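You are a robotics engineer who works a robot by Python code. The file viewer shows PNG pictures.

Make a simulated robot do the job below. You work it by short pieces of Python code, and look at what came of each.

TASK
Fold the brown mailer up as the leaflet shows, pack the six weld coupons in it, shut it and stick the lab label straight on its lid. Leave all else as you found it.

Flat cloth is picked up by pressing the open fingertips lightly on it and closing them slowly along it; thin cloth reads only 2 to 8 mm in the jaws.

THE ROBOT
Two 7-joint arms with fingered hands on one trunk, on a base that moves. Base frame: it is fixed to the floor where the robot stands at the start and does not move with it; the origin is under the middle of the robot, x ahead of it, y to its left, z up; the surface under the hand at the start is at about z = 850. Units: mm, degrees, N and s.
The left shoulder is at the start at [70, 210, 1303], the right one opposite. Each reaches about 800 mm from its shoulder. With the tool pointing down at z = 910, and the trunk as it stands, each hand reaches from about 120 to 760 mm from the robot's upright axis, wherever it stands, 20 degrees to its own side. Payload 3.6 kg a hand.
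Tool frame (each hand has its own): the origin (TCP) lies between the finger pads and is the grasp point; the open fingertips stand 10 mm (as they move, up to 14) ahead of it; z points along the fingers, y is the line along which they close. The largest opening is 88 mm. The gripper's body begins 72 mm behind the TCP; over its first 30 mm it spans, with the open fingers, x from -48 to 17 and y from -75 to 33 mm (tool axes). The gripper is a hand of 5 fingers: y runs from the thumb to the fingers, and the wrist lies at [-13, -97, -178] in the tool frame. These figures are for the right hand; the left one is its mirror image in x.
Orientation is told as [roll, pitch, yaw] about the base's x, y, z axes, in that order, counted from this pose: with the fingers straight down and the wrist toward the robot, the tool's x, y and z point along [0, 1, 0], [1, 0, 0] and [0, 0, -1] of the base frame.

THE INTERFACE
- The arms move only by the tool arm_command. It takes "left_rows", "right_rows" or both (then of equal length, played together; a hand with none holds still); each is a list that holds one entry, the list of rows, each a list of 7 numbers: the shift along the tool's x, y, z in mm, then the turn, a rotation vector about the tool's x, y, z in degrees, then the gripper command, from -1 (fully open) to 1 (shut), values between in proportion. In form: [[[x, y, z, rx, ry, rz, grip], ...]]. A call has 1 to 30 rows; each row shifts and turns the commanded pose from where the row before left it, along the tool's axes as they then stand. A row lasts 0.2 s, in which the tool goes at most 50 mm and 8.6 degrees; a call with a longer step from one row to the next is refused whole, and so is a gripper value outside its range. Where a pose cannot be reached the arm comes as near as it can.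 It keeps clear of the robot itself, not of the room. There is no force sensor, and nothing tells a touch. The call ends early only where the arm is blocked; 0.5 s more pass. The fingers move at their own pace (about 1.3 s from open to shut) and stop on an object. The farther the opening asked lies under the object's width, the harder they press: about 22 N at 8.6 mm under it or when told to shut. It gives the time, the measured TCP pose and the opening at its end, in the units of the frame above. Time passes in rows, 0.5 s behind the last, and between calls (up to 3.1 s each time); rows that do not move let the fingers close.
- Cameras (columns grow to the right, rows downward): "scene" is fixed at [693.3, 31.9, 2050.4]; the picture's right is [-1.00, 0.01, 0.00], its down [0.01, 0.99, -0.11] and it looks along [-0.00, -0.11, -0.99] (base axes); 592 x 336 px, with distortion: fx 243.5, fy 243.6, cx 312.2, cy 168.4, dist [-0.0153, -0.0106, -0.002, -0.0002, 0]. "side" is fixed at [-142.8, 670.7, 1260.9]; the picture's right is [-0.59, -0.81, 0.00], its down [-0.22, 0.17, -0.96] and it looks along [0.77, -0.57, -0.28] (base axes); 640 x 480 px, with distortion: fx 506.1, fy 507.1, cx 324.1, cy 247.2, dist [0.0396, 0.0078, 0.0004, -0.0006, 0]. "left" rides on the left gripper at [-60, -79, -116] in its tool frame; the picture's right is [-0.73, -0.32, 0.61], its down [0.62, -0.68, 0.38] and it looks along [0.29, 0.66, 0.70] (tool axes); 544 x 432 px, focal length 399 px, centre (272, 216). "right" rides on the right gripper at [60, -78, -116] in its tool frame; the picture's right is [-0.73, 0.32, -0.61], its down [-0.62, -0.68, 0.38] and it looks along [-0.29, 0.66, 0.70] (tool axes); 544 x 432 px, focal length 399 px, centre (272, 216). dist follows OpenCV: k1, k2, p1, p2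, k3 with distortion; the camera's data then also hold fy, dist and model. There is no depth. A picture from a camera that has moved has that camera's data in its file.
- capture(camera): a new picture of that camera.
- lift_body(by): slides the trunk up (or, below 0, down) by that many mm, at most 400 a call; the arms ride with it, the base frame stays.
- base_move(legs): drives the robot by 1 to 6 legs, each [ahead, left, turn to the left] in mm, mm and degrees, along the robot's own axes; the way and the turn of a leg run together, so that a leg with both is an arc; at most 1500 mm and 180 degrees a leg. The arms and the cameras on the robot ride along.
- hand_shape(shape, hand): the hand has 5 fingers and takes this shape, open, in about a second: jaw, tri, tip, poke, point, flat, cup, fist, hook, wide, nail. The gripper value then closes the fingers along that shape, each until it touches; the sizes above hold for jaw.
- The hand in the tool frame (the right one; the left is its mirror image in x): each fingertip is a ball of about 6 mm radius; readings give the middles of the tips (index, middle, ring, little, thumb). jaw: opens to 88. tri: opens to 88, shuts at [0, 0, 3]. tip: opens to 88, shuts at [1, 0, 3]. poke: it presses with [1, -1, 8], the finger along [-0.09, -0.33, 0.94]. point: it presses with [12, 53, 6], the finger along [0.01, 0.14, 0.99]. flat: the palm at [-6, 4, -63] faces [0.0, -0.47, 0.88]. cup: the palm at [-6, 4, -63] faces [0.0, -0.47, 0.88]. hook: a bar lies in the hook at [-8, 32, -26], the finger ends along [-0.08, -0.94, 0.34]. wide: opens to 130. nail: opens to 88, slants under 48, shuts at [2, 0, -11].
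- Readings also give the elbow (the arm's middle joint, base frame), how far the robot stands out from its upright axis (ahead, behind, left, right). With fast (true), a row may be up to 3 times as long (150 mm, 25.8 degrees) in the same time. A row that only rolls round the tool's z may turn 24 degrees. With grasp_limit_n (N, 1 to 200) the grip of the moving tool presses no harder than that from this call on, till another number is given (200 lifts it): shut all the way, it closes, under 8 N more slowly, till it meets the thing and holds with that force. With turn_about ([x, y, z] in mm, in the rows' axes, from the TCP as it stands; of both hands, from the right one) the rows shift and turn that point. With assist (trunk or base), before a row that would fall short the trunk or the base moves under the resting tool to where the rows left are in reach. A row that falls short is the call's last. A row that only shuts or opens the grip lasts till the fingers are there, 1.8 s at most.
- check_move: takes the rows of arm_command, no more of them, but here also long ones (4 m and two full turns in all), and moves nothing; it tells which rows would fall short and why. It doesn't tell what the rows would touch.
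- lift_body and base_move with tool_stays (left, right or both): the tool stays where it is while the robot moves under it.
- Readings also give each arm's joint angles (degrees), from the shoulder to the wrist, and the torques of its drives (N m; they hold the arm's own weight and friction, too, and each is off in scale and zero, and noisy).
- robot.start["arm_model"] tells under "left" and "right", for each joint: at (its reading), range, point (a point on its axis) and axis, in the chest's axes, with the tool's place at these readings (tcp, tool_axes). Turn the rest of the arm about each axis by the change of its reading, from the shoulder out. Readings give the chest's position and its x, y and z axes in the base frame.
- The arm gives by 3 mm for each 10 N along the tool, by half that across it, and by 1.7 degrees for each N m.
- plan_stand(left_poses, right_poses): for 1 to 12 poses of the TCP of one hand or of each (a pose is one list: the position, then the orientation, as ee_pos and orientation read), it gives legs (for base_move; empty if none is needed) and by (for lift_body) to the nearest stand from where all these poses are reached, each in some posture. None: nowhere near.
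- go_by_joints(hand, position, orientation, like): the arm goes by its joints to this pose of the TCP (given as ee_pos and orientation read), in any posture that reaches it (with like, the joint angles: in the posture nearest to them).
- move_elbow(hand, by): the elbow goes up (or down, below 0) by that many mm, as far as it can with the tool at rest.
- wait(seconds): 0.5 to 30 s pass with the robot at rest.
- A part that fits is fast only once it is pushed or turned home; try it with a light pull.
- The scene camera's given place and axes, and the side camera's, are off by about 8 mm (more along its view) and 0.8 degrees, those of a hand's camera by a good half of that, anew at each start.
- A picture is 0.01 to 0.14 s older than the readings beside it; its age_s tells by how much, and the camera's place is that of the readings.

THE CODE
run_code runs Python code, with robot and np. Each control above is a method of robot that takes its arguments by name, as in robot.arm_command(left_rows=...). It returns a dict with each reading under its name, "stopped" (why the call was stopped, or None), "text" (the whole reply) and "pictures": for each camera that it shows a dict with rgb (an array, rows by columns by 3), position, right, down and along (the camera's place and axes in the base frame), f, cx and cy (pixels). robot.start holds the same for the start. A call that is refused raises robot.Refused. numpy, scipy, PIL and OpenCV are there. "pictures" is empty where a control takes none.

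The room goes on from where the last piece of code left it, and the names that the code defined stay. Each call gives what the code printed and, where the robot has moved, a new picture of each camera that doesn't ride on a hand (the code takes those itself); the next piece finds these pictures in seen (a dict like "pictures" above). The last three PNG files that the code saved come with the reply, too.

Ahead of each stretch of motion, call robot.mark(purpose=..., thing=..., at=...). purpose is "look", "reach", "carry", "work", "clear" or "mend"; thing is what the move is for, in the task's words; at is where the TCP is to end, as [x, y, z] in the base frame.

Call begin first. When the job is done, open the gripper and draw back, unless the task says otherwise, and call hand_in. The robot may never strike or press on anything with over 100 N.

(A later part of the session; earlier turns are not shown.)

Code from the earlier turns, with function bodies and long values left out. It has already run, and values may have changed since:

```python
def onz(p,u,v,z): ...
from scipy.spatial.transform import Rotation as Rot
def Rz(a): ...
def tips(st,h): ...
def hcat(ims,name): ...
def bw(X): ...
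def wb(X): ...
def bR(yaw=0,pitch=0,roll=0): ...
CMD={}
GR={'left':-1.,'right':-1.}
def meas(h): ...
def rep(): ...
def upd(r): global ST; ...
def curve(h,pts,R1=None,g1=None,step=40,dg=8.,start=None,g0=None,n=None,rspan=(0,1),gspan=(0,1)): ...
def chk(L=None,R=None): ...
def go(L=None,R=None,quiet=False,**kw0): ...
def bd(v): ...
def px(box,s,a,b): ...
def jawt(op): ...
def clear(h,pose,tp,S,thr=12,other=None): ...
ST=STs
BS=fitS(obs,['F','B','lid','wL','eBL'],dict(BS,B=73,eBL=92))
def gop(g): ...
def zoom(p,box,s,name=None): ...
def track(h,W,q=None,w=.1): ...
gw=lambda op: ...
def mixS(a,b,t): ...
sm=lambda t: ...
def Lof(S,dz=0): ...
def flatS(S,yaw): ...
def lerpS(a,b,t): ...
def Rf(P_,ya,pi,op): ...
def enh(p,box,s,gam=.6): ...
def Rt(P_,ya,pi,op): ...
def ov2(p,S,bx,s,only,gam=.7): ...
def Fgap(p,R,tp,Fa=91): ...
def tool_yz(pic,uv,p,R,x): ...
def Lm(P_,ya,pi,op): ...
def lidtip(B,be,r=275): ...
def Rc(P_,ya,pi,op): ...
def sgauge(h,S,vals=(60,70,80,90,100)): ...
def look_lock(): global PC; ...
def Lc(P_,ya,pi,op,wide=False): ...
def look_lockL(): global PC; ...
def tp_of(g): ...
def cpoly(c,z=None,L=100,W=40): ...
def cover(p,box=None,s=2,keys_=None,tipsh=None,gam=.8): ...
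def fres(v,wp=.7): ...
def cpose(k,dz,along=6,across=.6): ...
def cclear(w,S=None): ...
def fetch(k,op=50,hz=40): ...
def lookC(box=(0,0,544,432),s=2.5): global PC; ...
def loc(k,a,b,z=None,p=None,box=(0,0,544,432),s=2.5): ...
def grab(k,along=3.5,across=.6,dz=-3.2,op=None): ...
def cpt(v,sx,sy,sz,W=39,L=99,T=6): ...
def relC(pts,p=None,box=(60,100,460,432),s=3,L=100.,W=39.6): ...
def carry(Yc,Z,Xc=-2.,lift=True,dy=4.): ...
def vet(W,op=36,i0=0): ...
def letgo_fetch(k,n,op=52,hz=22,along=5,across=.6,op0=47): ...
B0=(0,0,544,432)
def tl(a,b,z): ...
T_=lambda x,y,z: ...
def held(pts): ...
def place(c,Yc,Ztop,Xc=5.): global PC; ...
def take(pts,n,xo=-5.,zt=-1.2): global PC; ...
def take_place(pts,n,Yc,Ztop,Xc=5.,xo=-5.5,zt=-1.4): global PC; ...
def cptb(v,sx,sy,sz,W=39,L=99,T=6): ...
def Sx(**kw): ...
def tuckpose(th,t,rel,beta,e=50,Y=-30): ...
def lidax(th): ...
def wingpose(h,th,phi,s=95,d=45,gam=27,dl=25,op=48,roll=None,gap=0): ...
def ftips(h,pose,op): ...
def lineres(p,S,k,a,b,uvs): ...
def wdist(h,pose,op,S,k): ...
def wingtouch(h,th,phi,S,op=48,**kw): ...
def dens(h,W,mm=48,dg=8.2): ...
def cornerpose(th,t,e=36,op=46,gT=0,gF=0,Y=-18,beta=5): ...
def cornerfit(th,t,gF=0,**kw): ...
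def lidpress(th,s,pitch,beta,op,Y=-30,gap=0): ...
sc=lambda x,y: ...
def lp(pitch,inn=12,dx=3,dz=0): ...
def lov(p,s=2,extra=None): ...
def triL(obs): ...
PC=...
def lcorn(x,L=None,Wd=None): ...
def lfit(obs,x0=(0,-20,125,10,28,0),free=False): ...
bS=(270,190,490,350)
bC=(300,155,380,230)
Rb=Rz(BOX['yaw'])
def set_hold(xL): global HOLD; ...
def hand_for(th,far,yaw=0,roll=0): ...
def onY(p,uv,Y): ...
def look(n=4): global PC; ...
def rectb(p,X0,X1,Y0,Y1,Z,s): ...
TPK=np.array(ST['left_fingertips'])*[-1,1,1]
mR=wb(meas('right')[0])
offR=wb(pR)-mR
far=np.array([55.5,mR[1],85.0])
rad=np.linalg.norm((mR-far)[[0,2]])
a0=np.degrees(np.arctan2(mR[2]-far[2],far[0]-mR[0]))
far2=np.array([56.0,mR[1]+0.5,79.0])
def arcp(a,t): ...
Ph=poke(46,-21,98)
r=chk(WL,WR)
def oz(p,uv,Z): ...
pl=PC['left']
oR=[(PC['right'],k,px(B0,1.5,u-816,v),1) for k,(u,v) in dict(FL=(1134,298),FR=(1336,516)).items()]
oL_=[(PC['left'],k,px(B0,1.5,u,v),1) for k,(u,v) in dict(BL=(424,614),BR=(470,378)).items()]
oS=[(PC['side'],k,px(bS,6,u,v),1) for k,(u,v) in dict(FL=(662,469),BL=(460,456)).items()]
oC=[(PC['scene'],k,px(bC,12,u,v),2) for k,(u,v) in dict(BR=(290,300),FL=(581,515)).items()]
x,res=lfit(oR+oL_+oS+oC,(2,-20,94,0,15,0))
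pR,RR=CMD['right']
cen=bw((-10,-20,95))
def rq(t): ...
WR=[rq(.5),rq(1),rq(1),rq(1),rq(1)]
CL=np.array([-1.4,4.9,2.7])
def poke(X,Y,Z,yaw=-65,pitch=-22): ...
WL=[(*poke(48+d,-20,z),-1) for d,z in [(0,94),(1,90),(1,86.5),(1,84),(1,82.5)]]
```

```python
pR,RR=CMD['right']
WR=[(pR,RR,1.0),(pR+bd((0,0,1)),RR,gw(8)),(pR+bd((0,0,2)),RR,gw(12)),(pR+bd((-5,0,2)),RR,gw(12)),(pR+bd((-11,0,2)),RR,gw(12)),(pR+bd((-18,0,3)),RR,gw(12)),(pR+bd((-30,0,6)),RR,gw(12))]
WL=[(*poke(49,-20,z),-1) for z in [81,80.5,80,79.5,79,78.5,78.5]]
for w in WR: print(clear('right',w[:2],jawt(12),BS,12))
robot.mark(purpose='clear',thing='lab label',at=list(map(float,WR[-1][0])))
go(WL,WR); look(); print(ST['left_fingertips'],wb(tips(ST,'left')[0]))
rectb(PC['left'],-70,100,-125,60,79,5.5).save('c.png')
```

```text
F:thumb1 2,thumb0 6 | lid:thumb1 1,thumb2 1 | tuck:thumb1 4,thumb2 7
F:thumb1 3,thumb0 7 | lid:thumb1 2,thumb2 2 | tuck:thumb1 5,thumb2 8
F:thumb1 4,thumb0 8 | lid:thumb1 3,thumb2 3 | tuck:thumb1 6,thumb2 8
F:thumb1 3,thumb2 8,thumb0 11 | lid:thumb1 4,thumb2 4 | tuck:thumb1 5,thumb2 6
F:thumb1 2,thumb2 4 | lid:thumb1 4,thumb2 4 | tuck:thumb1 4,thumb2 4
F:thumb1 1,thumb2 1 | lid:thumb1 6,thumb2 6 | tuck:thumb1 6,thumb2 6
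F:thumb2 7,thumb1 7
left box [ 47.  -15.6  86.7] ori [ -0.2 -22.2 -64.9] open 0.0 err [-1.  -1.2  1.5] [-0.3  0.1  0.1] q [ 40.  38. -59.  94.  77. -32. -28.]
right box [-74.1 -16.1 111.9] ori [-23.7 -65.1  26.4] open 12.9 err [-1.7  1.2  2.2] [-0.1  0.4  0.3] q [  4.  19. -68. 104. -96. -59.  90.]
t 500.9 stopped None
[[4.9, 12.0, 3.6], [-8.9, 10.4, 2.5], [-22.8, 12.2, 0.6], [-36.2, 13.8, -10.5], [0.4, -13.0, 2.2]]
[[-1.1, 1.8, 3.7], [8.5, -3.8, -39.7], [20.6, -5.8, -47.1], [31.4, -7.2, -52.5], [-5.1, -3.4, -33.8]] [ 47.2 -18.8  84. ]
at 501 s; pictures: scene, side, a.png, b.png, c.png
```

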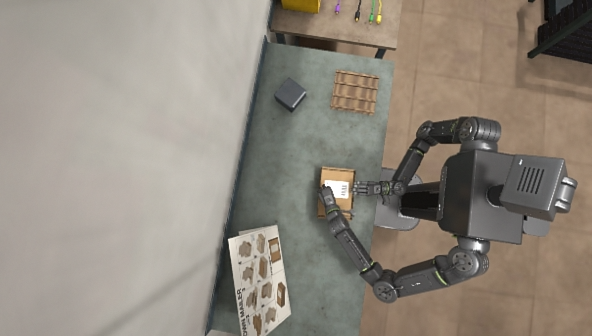

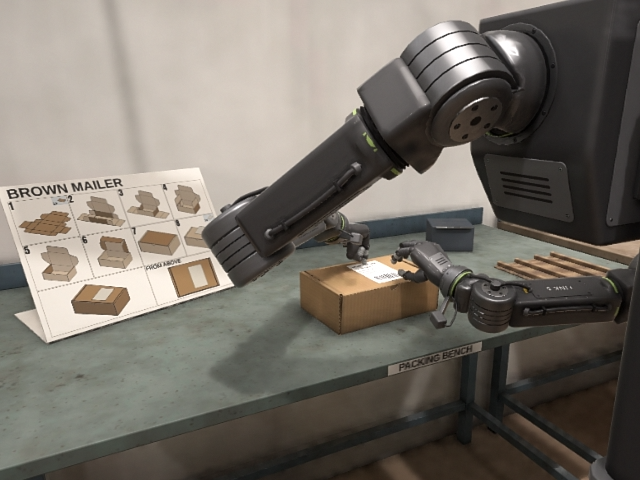

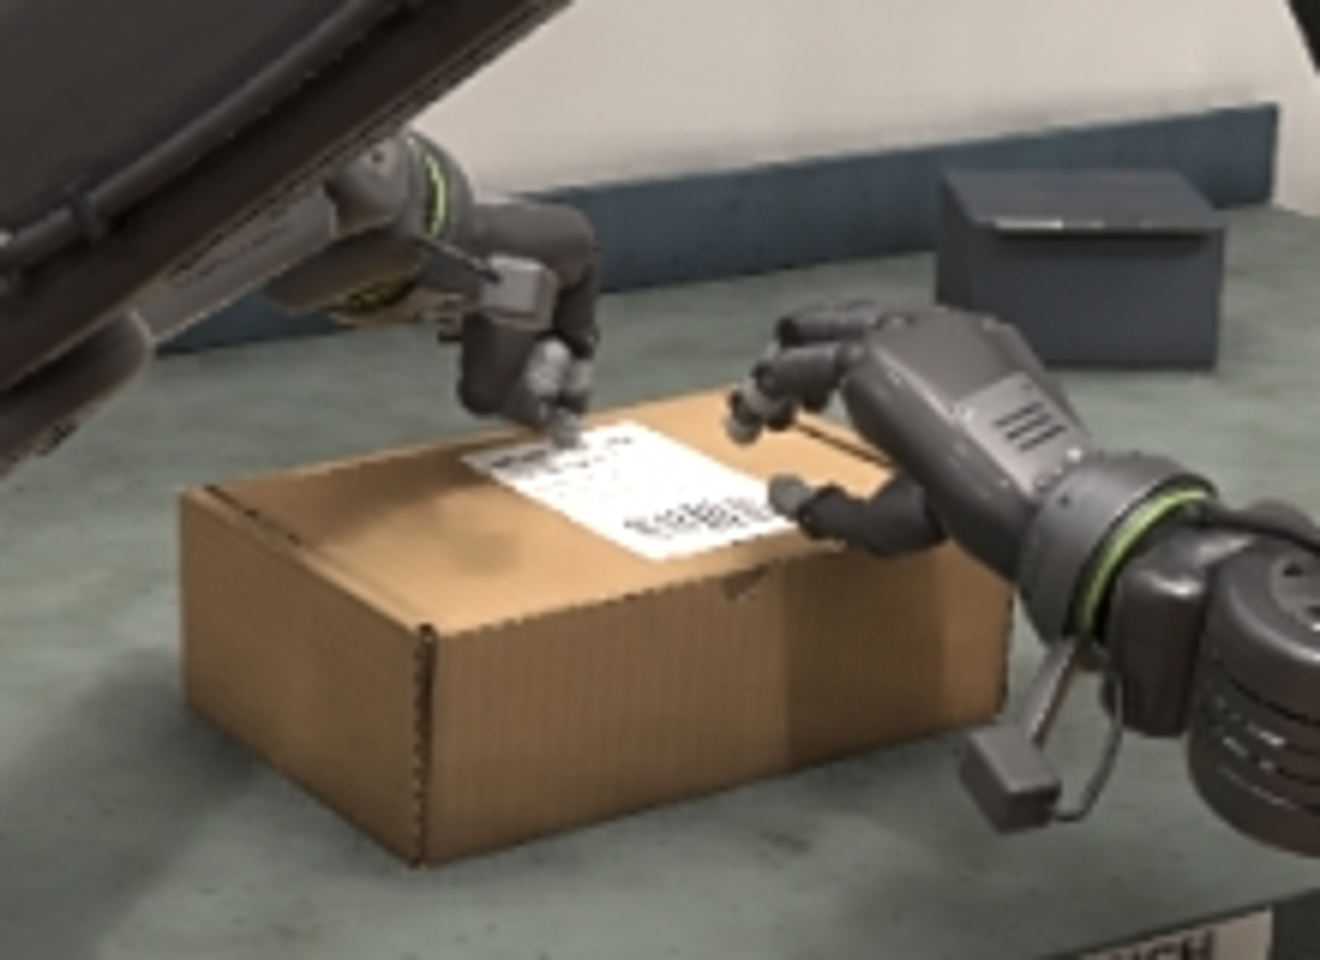

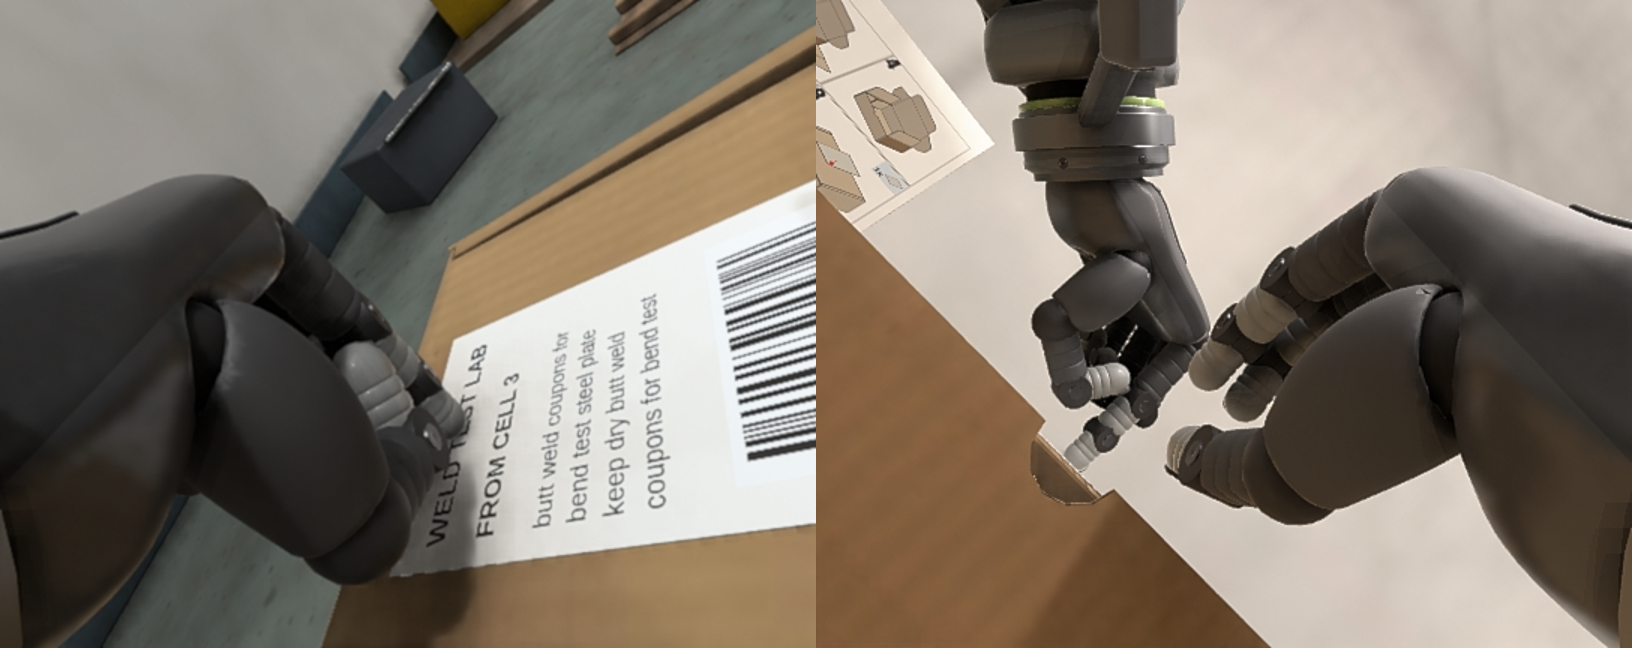

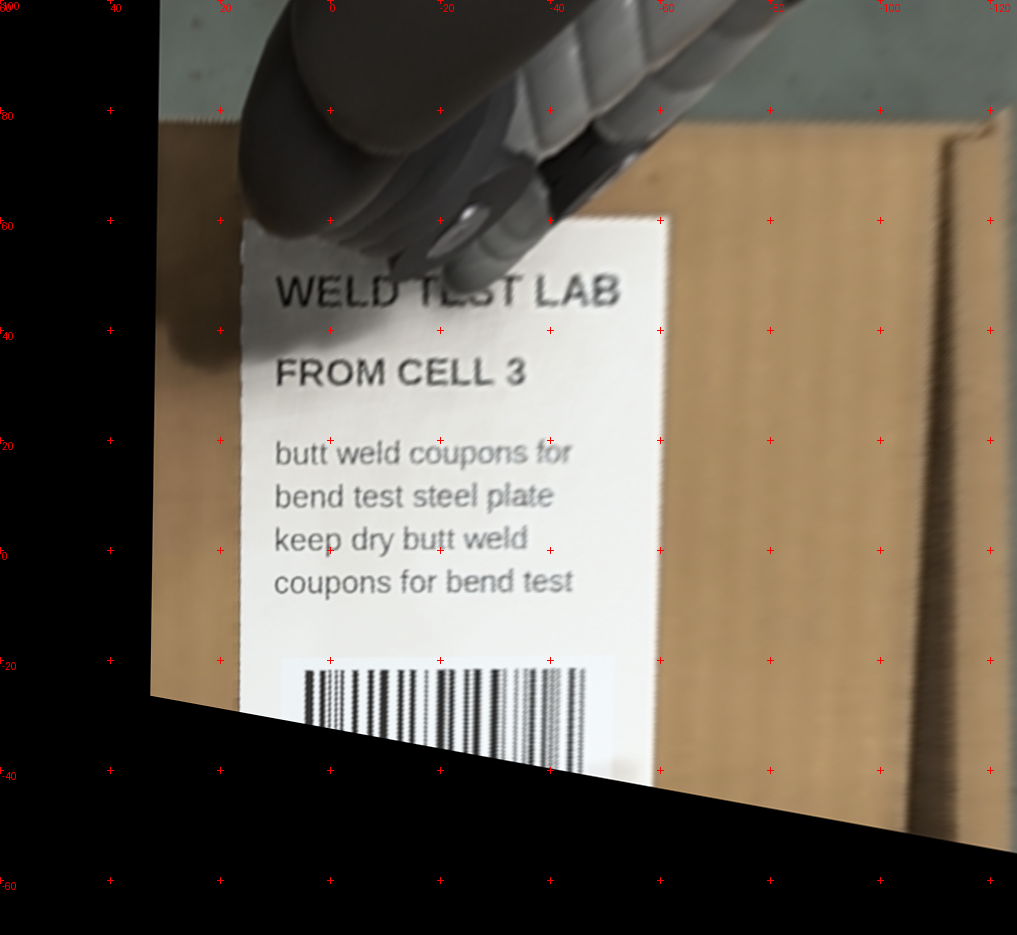

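```python
CL=np.array([-1.1,1.8,3.7])
tq0=np.array(ST['left_joint torques']); print(wb(CMD['left'][0]+CMD['left'][1]@CL)-[0,0,6])
lz=lambda X: 79.8+(X-60)*0.032   # label top over X
P0_=wb(CMD['left'][0]+CMD['left'][1]@CL)
X0,Y0=P0_[:2]
def dab(Xa,Ya,Xb,Yb,dep=4.5,hold=2):
    za,zb=lz(Xa),lz(Xb)
    return [(*poke(Xa,Ya,za+3),-1),(*poke(Xa+(Xb-Xa)*.35,Ya+(Yb-Ya)*.35,(za+zb)/2+10),-1),(*poke(Xa+(Xb-Xa)*.85,Ya+(Yb-Ya)*.85,zb+8),-1),(*poke(Xb,Yb,zb+2),-1),(*poke(Xb,Yb,zb-dep/2),-1)]+[(*poke(Xb,Yb,zb-dep),-1)]*hold
WL=[(*poke(X0,Y0,lz(X0)-4.5),-1)]*3+dab(X0,Y0,3,-21,dep=5,hold=2)
pR,RR=CMD['right']
WR=curve('right',[pR+bd((-35,-10,35)),bw((-105,-175,185))],bR(5,-45),-1,n=10,gspan=(.25,1))
for wl,wr,t in zip(WL,WR,track('right',WR)): print(wb(wl[0]).round(),wb(wr[0]).round(),t,clear('right',wr[:2],jawt((1-wr[2])*65),BS,20,other=(wl[:2],TPK)))
r=chk(WL,WR)
if 'every row' in r['text']:
    robot.mark(purpose='work',thing='lab label',at=list(map(float,WL[-1][0])))
    go(WL,WR); look(); print(ST['left_fingertips'],wb(tips(ST,'left')[0]),tq0,ST['left_joint torques'])
```

```text
[ 48.2 -17.6  76.4]
[ 48. -14.  84.] [-84. -25. 122.] (array([  2.,  20., -66., 109., -94., -57.,  87.]), np.float64(0.0), 24) 
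[ 48. -14.  84.] [-91. -38. 133.] (array([ -1.,  22., -64., 115., -90., -56.,  83.]), np.float64(0.1), 25) 
[ 48. -14.  84.] [-96. -53. 142.] (array([ -3.,  25., -62., 120., -85., -55.,  80.]), np.float64(0.1), 24) 
[ 48. -14.  91.] [-100.  -70.  150.] (array([ -5.,  27., -59., 125., -81., -54.,  77.]), np.float64(0.1), 19) 
[ 32. -16.  97.] [-102.  -87.  157.] (array([ -6.,  30., -57., 129., -75., -54.,  74.]), np.float64(0.1), 15) 
[  9. -17.  95.] [-104. -104.  163.] (array([ -7.,  33., -54., 133., -70., -54.,  72.]), np.float64(0.1), 11) 
[  3. -18.  89.] [-104. -122.  169.] (array([ -8.,  36., -51., 137., -64., -54.,  70.]), np.float64(0.1), 7) 
[  3. -18.  84.] [-105. -139.  175.] (array([ -9.,  39., -48., 140., -58., -55.,  69.]), np.float64(0.1), 4) 
[  3. -18.  82.] [-105. -157.  180.] (array([ -9.,  43., -45., 143., -51., -55.,  69.]), np.float64(0.2), 1) 
[  3. -18.  82.] [-105. -175.  185.] (array([-10.,  46., -41., 144., -47., -54.,  71.]), np.float64(6.2), 0) 
10 rows: right hand would fall short: row 10 (row 10: joint 4 at its end (1 is at the shoulder); short by 19.0 mm and 3.0 degrees; the last pose is in reach with the trunk moved by 50.0 mm; with assist the robot looks for a place from which the rows are in reach)
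left fingertips at the last pose, as now bent (base frame): [[591.0, -11.0, 930.0], [595.0, 11.0, 967.0], [605.0, 20.0, 974.0], [614.0, 26.0, 978.0], [583.0, 5.0, 963.0]]
right fingertips at the last pose, as now bent (base frame): [[481.0, -146.0, 1043.0], [479.0, -160.0, 1043.0], [477.0, -174.0, 1046.0], [472.0, -187.0, 1054.0], [461.0, -151.0, 1027.0]]
at 501 s; pictures: scene, side
```

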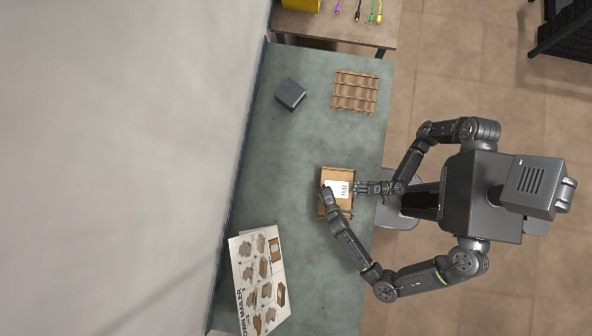

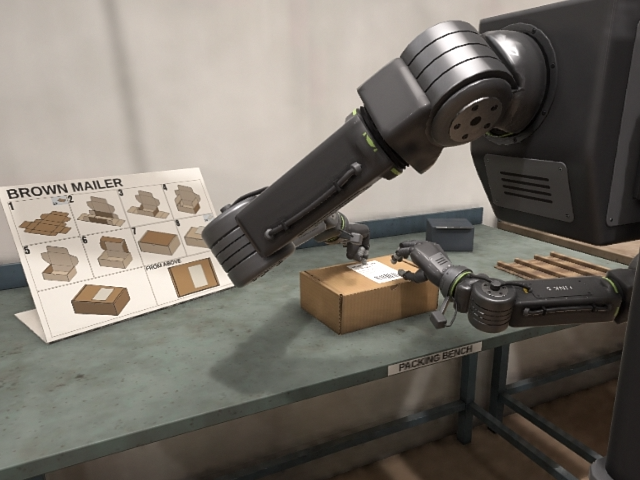

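```python
WR=curve('right',[pR+bd((-30,-30,45)),bw((-30,-250,170))],bR(5,-45),-1,n=10,gspan=(.35,1))
for wl,wr,t in zip(WL,WR,track('right',WR)): print(wb(wl[0]).round(),wb(wr[0]).round(),t,clear('right',wr[:2],jawt((1-wr[2])*65),BS,20,other=(wl[:2],TPK)))
r=chk(WL,WR)
if 'every row' in r['text']:
    robot.mark(purpose='work',thing='lab label',at=list(map(float,WL[-1][0])))
    go(WL,WR); look(); print(ST['left_fingertips'],wb(tips(ST,'left')[0]),tq0,ST['left_joint torques'])
```

```text
[ 48. -14.  84.] [-80. -35. 126.] (array([  2.,  22., -65., 111., -92., -57.,  87.]), np.float64(0.1), 24) 
[ 48. -14.  84.] [-81. -58. 137.] (array([  0.,  25., -62., 117., -87., -55.,  84.]), np.float64(0.1), 26) 
[ 48. -14.  84.] [-78. -82. 145.] (array([ -1.,  29., -59., 122., -82., -53.,  82.]), np.float64(0.1), 22) 
[ 48. -14.  91.] [ -74. -106.  151.] (array([ -2.,  33., -56., 126., -75., -52.,  80.]), np.float64(0.1), 18) 
[ 32. -16.  97.] [ -68. -130.  156.] (array([ -2.,  37., -52., 129., -69., -51.,  79.]), np.float64(0.1), 15) 
[  9. -17.  95.] [ -61. -154.  160.] (array([ -2.,  41., -49., 131., -62., -51.,  79.]), np.float64(0.1), 13) 
[  3. -18.  89.] [ -54. -178.  163.] (array([ -1.,  46., -46., 132., -55., -50.,  80.]), np.float64(0.1), 12) 
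[  3. -18.  84.] [ -46. -202.  166.] (array([ -0.,  50., -43., 133., -49., -49.,  81.]), np.float64(0.1), 11) 
[  3. -18.  82.] [ -38. -226.  168.] (array([  0.,  55., -40., 133., -42., -47.,  83.]), np.float64(0.1), 11) 
[  3. -18.  82.] [ -30. -250.  170.] (array([  1.,  59., -38., 132., -37., -45.,  85.]), np.float64(0.1), 12) 
10 rows: every row is in reach
left fingertips at the last pose, as now bent (base frame): [[591.0, -11.0, 930.0], [595.0, 11.0, 967.0], [605.0, 20.0, 974.0], [614.0, 26.0, 978.0], [583.0, 5.0, 963.0]]
right fingertips at the last pose, as now bent (base frame): [[547.0, -229.0, 1027.0], [546.0, -243.0, 1027.0], [544.0, -257.0, 1030.0], [538.0, -270.0, 1039.0], [528.0, -233.0, 1011.0]]
left box [  0.9 -19.4  85.1] ori [  0.  -22.3 -65. ] open 0.0 err [-1.8 -1.6  3.4] [-0.3 -0.1  0. ] q [ 35.  41. -59. 104.  65. -31. -17.]
right box [ -30.8 -249.3  170. ] ori [ -0.3 -44.7   5.5] open 129.5 err [-0.8  0.7  0. ] [-0.2  0.3  0.3] q [  6.  62. -43. 133. -37. -48.  88.]
t 504.4 stopped None
[[4.0, 70.8, -11.4], [-9.1, 71.2, -10.9], [-22.4, 71.7, -14.2], [-39.5, 65.7, -31.9], [-0.1, -71.0, -13.5]]
[[-1.1, 1.8, 3.7], [8.5, -3.8, -39.7], [20.6, -5.8, -47.1], [31.4, -7.2, -52.5], [-5.1, -3.4, -33.8]] [  1.2 -22.6  82.4] [11.   3.9  4.3  1.2 -0.1  0.2  0.1] [8.83, 4.13, 2.74, 0.37, -0.07, -0.26, -0.02]
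at 504 s; pictures: scene, side, a.png, b.png, c.png
```

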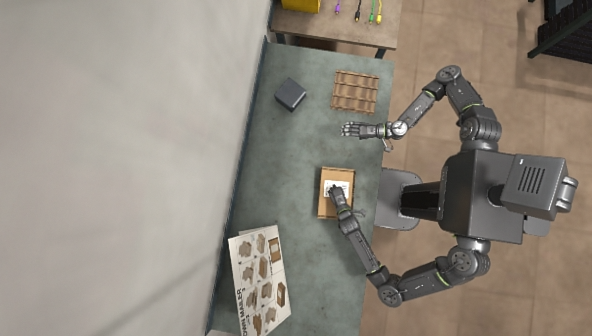

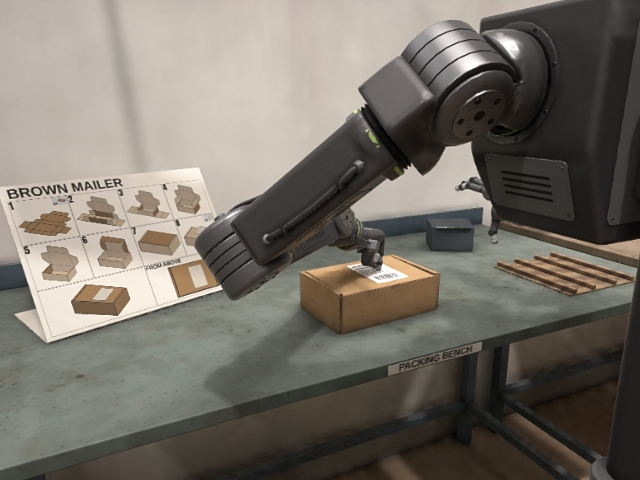

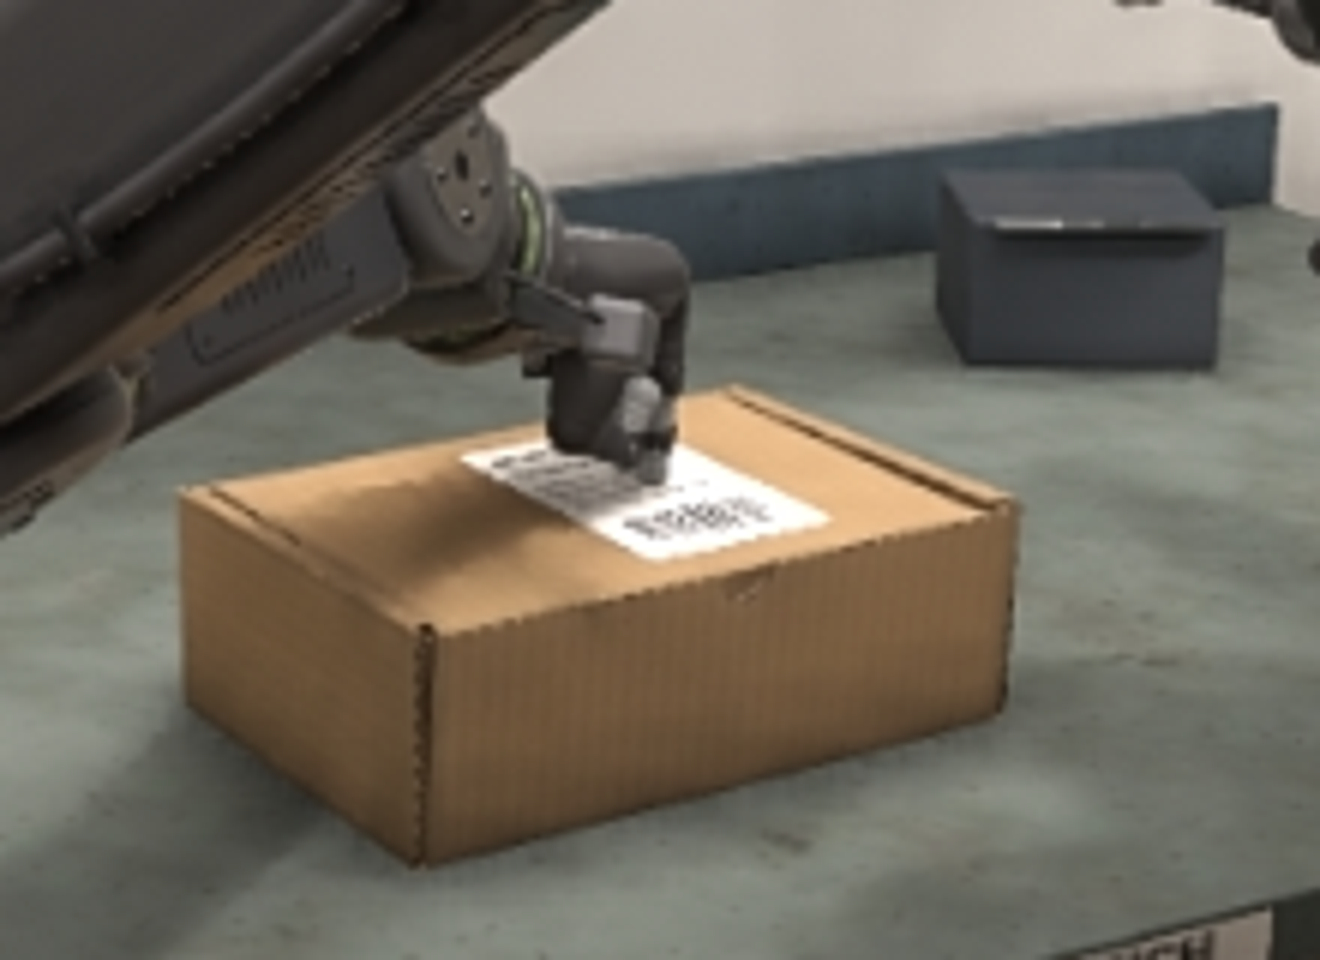

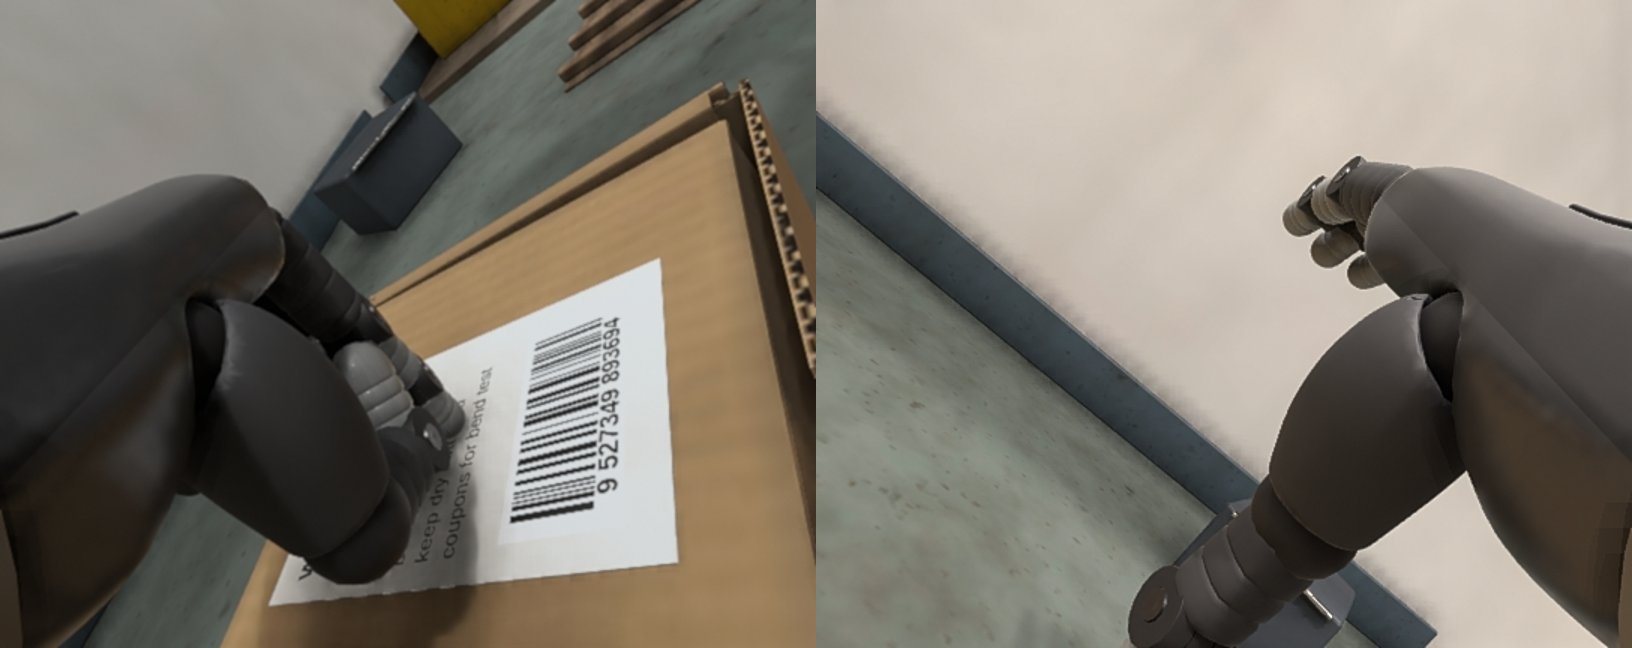

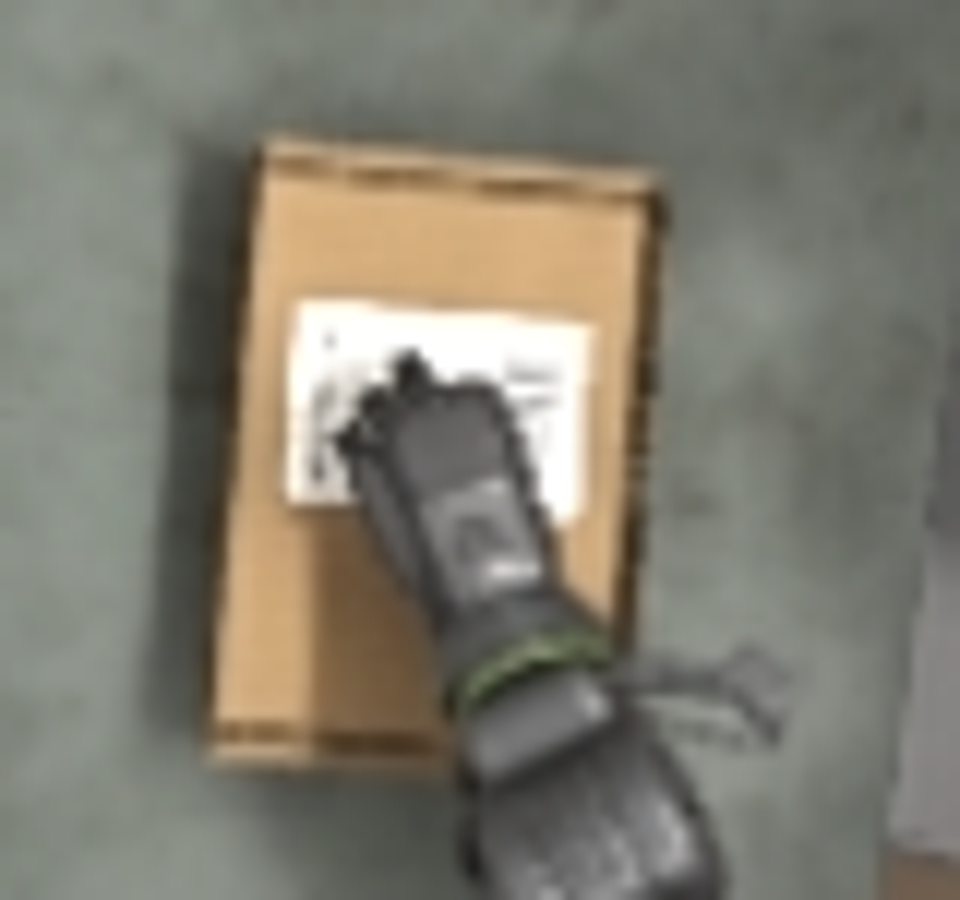

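```python
pts=[(3,-21),(44,-46),(-39,-46),(-39,4),(44,4)]
WL=[]
for a,b in zip(pts[:-1],pts[1:]): WL+=dab(*a,*b,dep=5.5,hold=2)
for w in WL[::7]+WL[6::7]: print(wb(w[0]).round(),clear('left',w[:2],TPK,BS,12))
r=chk(WL,None)
if 'every row' in r['text']:
    robot.mark(purpose='work',thing='lab label',at=list(map(float,WL[-1][0])))
    go(WL,None); look(); print(ST['left_fingertips'],wb(tips(ST,'left')[0]),ST['left_joint torques'])
```

```text
[  3. -18.  90.] lid:index2 5
[ 44. -43.  91.] lid:index2 5
[-39. -43.  88.] lid:index2 5
[-39.   7.  88.] lid:index2 5
[ 44. -43.  83.] lid:index2 -3,thumb1 10,thumb2 10
[-39. -43.  80.] lid:index2 -4,thumb1 10,thumb2 10
[-39.   7.  80.] lid:index2 -4,thumb1 10,thumb2 10
[44.  7. 83.] lid:index2 -3,thumb1 10,thumb2 10
28 rows: every row is in reach
left fingertips at the last pose, as now bent (base frame): [[635.0, 9.0, 931.0], [638.0, 31.0, 969.0], [649.0, 41.0, 975.0], [657.0, 47.0, 979.0], [626.0, 25.0, 964.0]]
left box [43.1  5.6 87.1] ori [ -0.  -22.2 -65.1] open 0.0 err [-0.6 -1.6  4.6] [-0.2 -0.1 -0.1] q [ 40.  42. -60.  95.  81. -31. -32.]
right box [ -31.  -249.3  170.1] ori [ -0.3 -44.7   5.5] open 129.5 err [-1.   0.7  0.1] [-0.2  0.3  0.3] q [  6.  62. -43. 133. -37. -48.  88.]
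t 510.0 stopped None
[[4.0, 70.8, -11.4], [-9.1, 71.2, -10.9], [-22.4, 71.7, -14.2], [-39.5, 65.7, -31.9], [-0.1, -71.0, -13.5]]
[[-2.2, -0.9, 2.0], [8.5, -3.8, -39.7], [20.6, -5.8, -47.1], [31.4, -7.2, -52.5], [-5.1, -3.4, -33.8]] [41.1  4.8 84.9] [9.64, 3.81, 3.38, 0.55, -0.05, 0.02, 0.01]
at 510 s; pictures: scene, side, a.png, b.png, c.png
```

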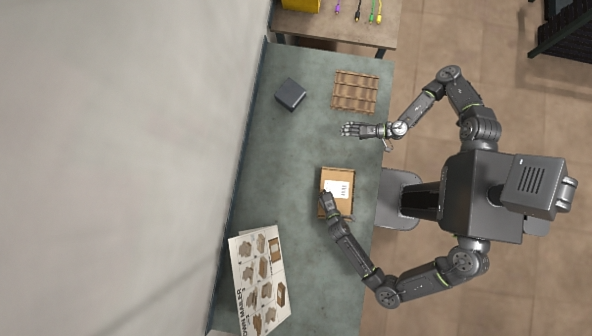

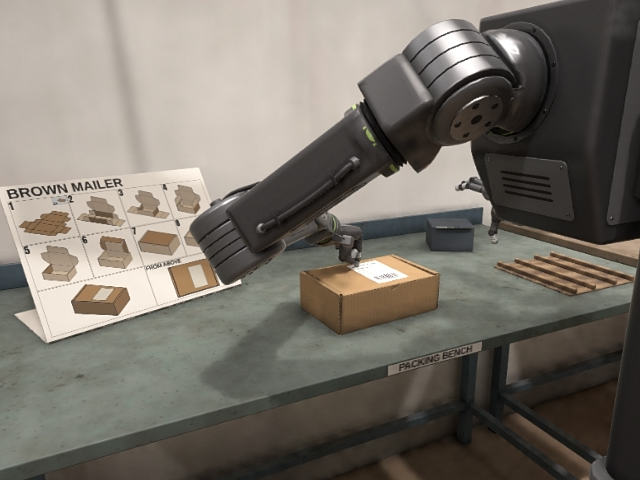

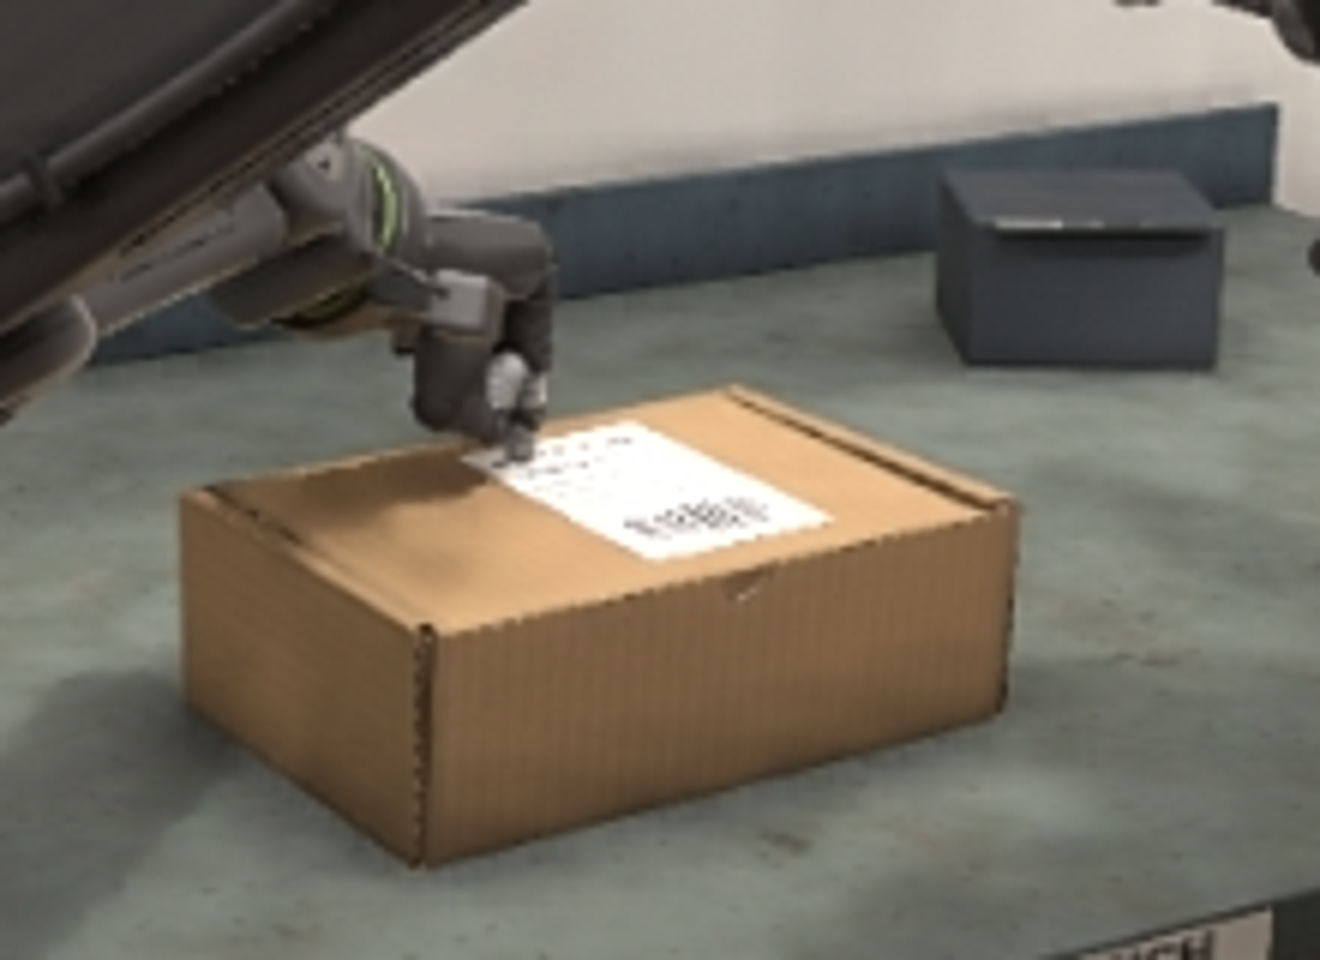

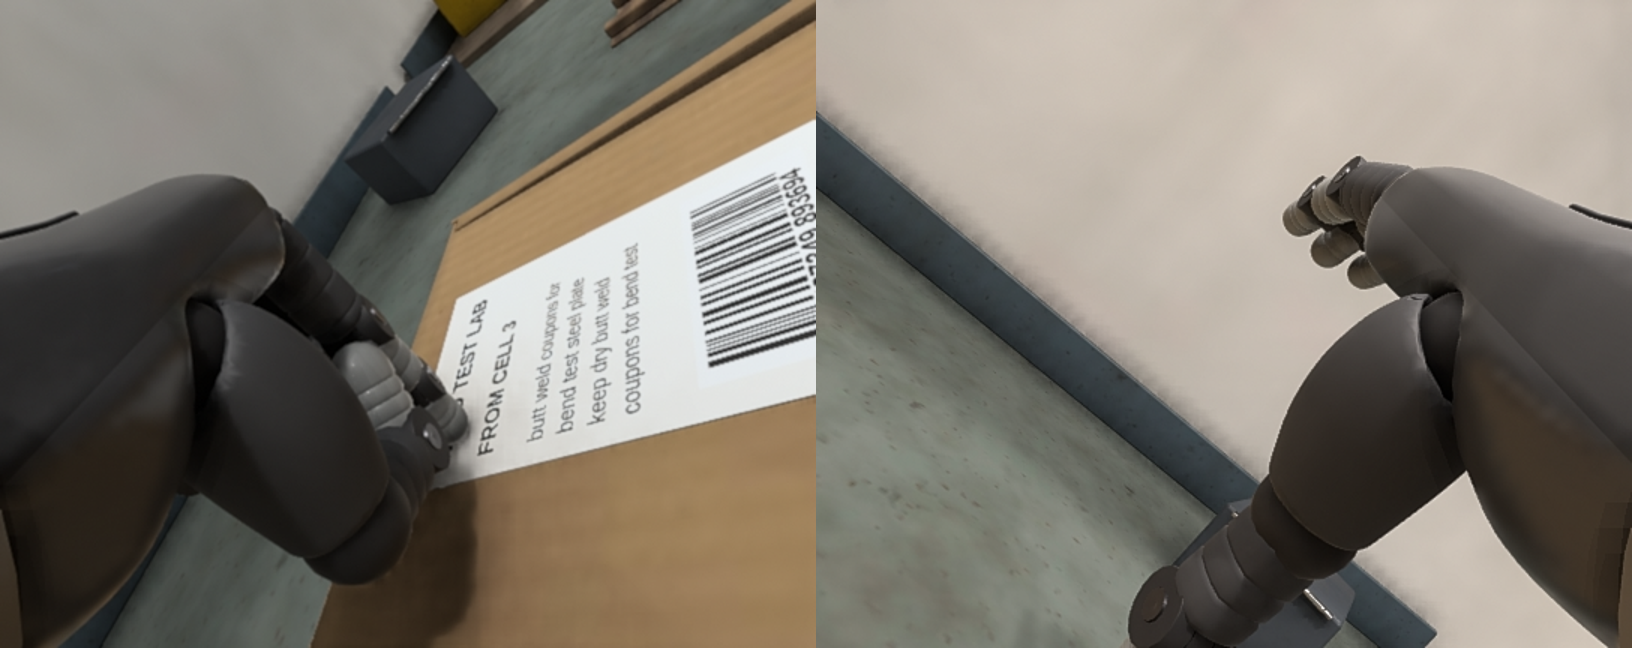

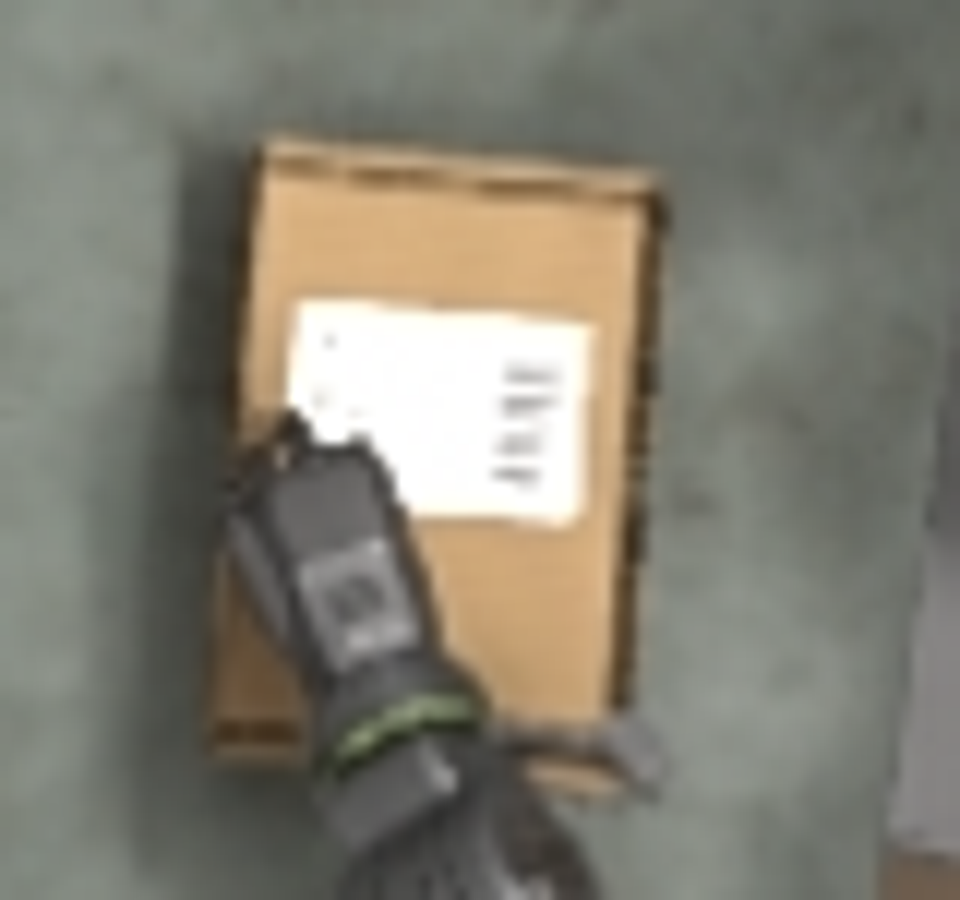

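```python
before={c:PC[c] for c in PC}
z=lz(44)
WL=[(*poke(44,5,z-3),-1),(*poke(44,8,z-2.3),-1),(*poke(44,11,z-2),-1),(*poke(44,13,z+4),-1)]
end=bw((-15,185,178))
WL+=curve('left',[bw((38,40,150)),end],bR(-62,-24),-1,step=40,start=WL[-1][:2],g0=-1)
WL=dens('left',WL)
r=chk(WL,None)
if 'every row' in r['text']:
    robot.mark(purpose='clear',thing='lab label',at=list(map(float,end)))
    go(WL,None)
    upd(robot.hand_shape(shape='jaw',hand='left')); GR['left']=-1; rep()
    look()
    hcat([rectb(PC['left'],-100,100,-135,135,78,3.2),rectb(PC['scene'],-100,100,-135,135,78,3.2)],'c.png')
```

```text
10 rows: every row is in reach
left fingertips at the last pose, as now bent (base frame): [[595.0, 194.0, 1027.0], [598.0, 215.0, 1064.0], [607.0, 226.0, 1070.0], [616.0, 232.0, 1074.0], [586.0, 209.0, 1059.0]]
left box [-17.1 181.6 178.7] ori [  0.1 -23.7 -62.1] open 0.0 err [-2.1 -3.4  0.7] [ 0.3  0.1 -0. ] q [ 23.  78. -40. 115. 120. -30. -56.]
right box [ -28.9 -248.7  171.3] ori [ -0.2 -44.5   5.4] open 129.5 err [1.1 1.3 1.3] [-0.2  0.5  0.3] q [  6.  62. -43. 133. -37. -48.  88.]
t 512.6 stopped None
left box [-17.2 181.8 178.8] ori [  0.1 -23.7 -62.1] open 79.5 err [-2.2 -3.2  0.8] [ 0.3  0.1 -0. ] q [ 23.  78. -40. 115. 120. -30. -56.]
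right box [ -29.  -248.6  171.4] ori [ -0.3 -44.5   5.4] open 129.5 err [1.  1.4 1.4] [-0.3  0.5  0.2] q [  6.  62. -43. 133. -37. -48.  88.]
t 513.5 stopped None
[[4.0, 70.8, -11.4], [-9.1, 71.2, -10.9], [-22.4, 71.7, -14.2], [-39.5, 65.7, -31.9], [-0.1, -71.0, -13.5]]
at 514 s; pictures: scene, side, a.png, b.png, c.png
```

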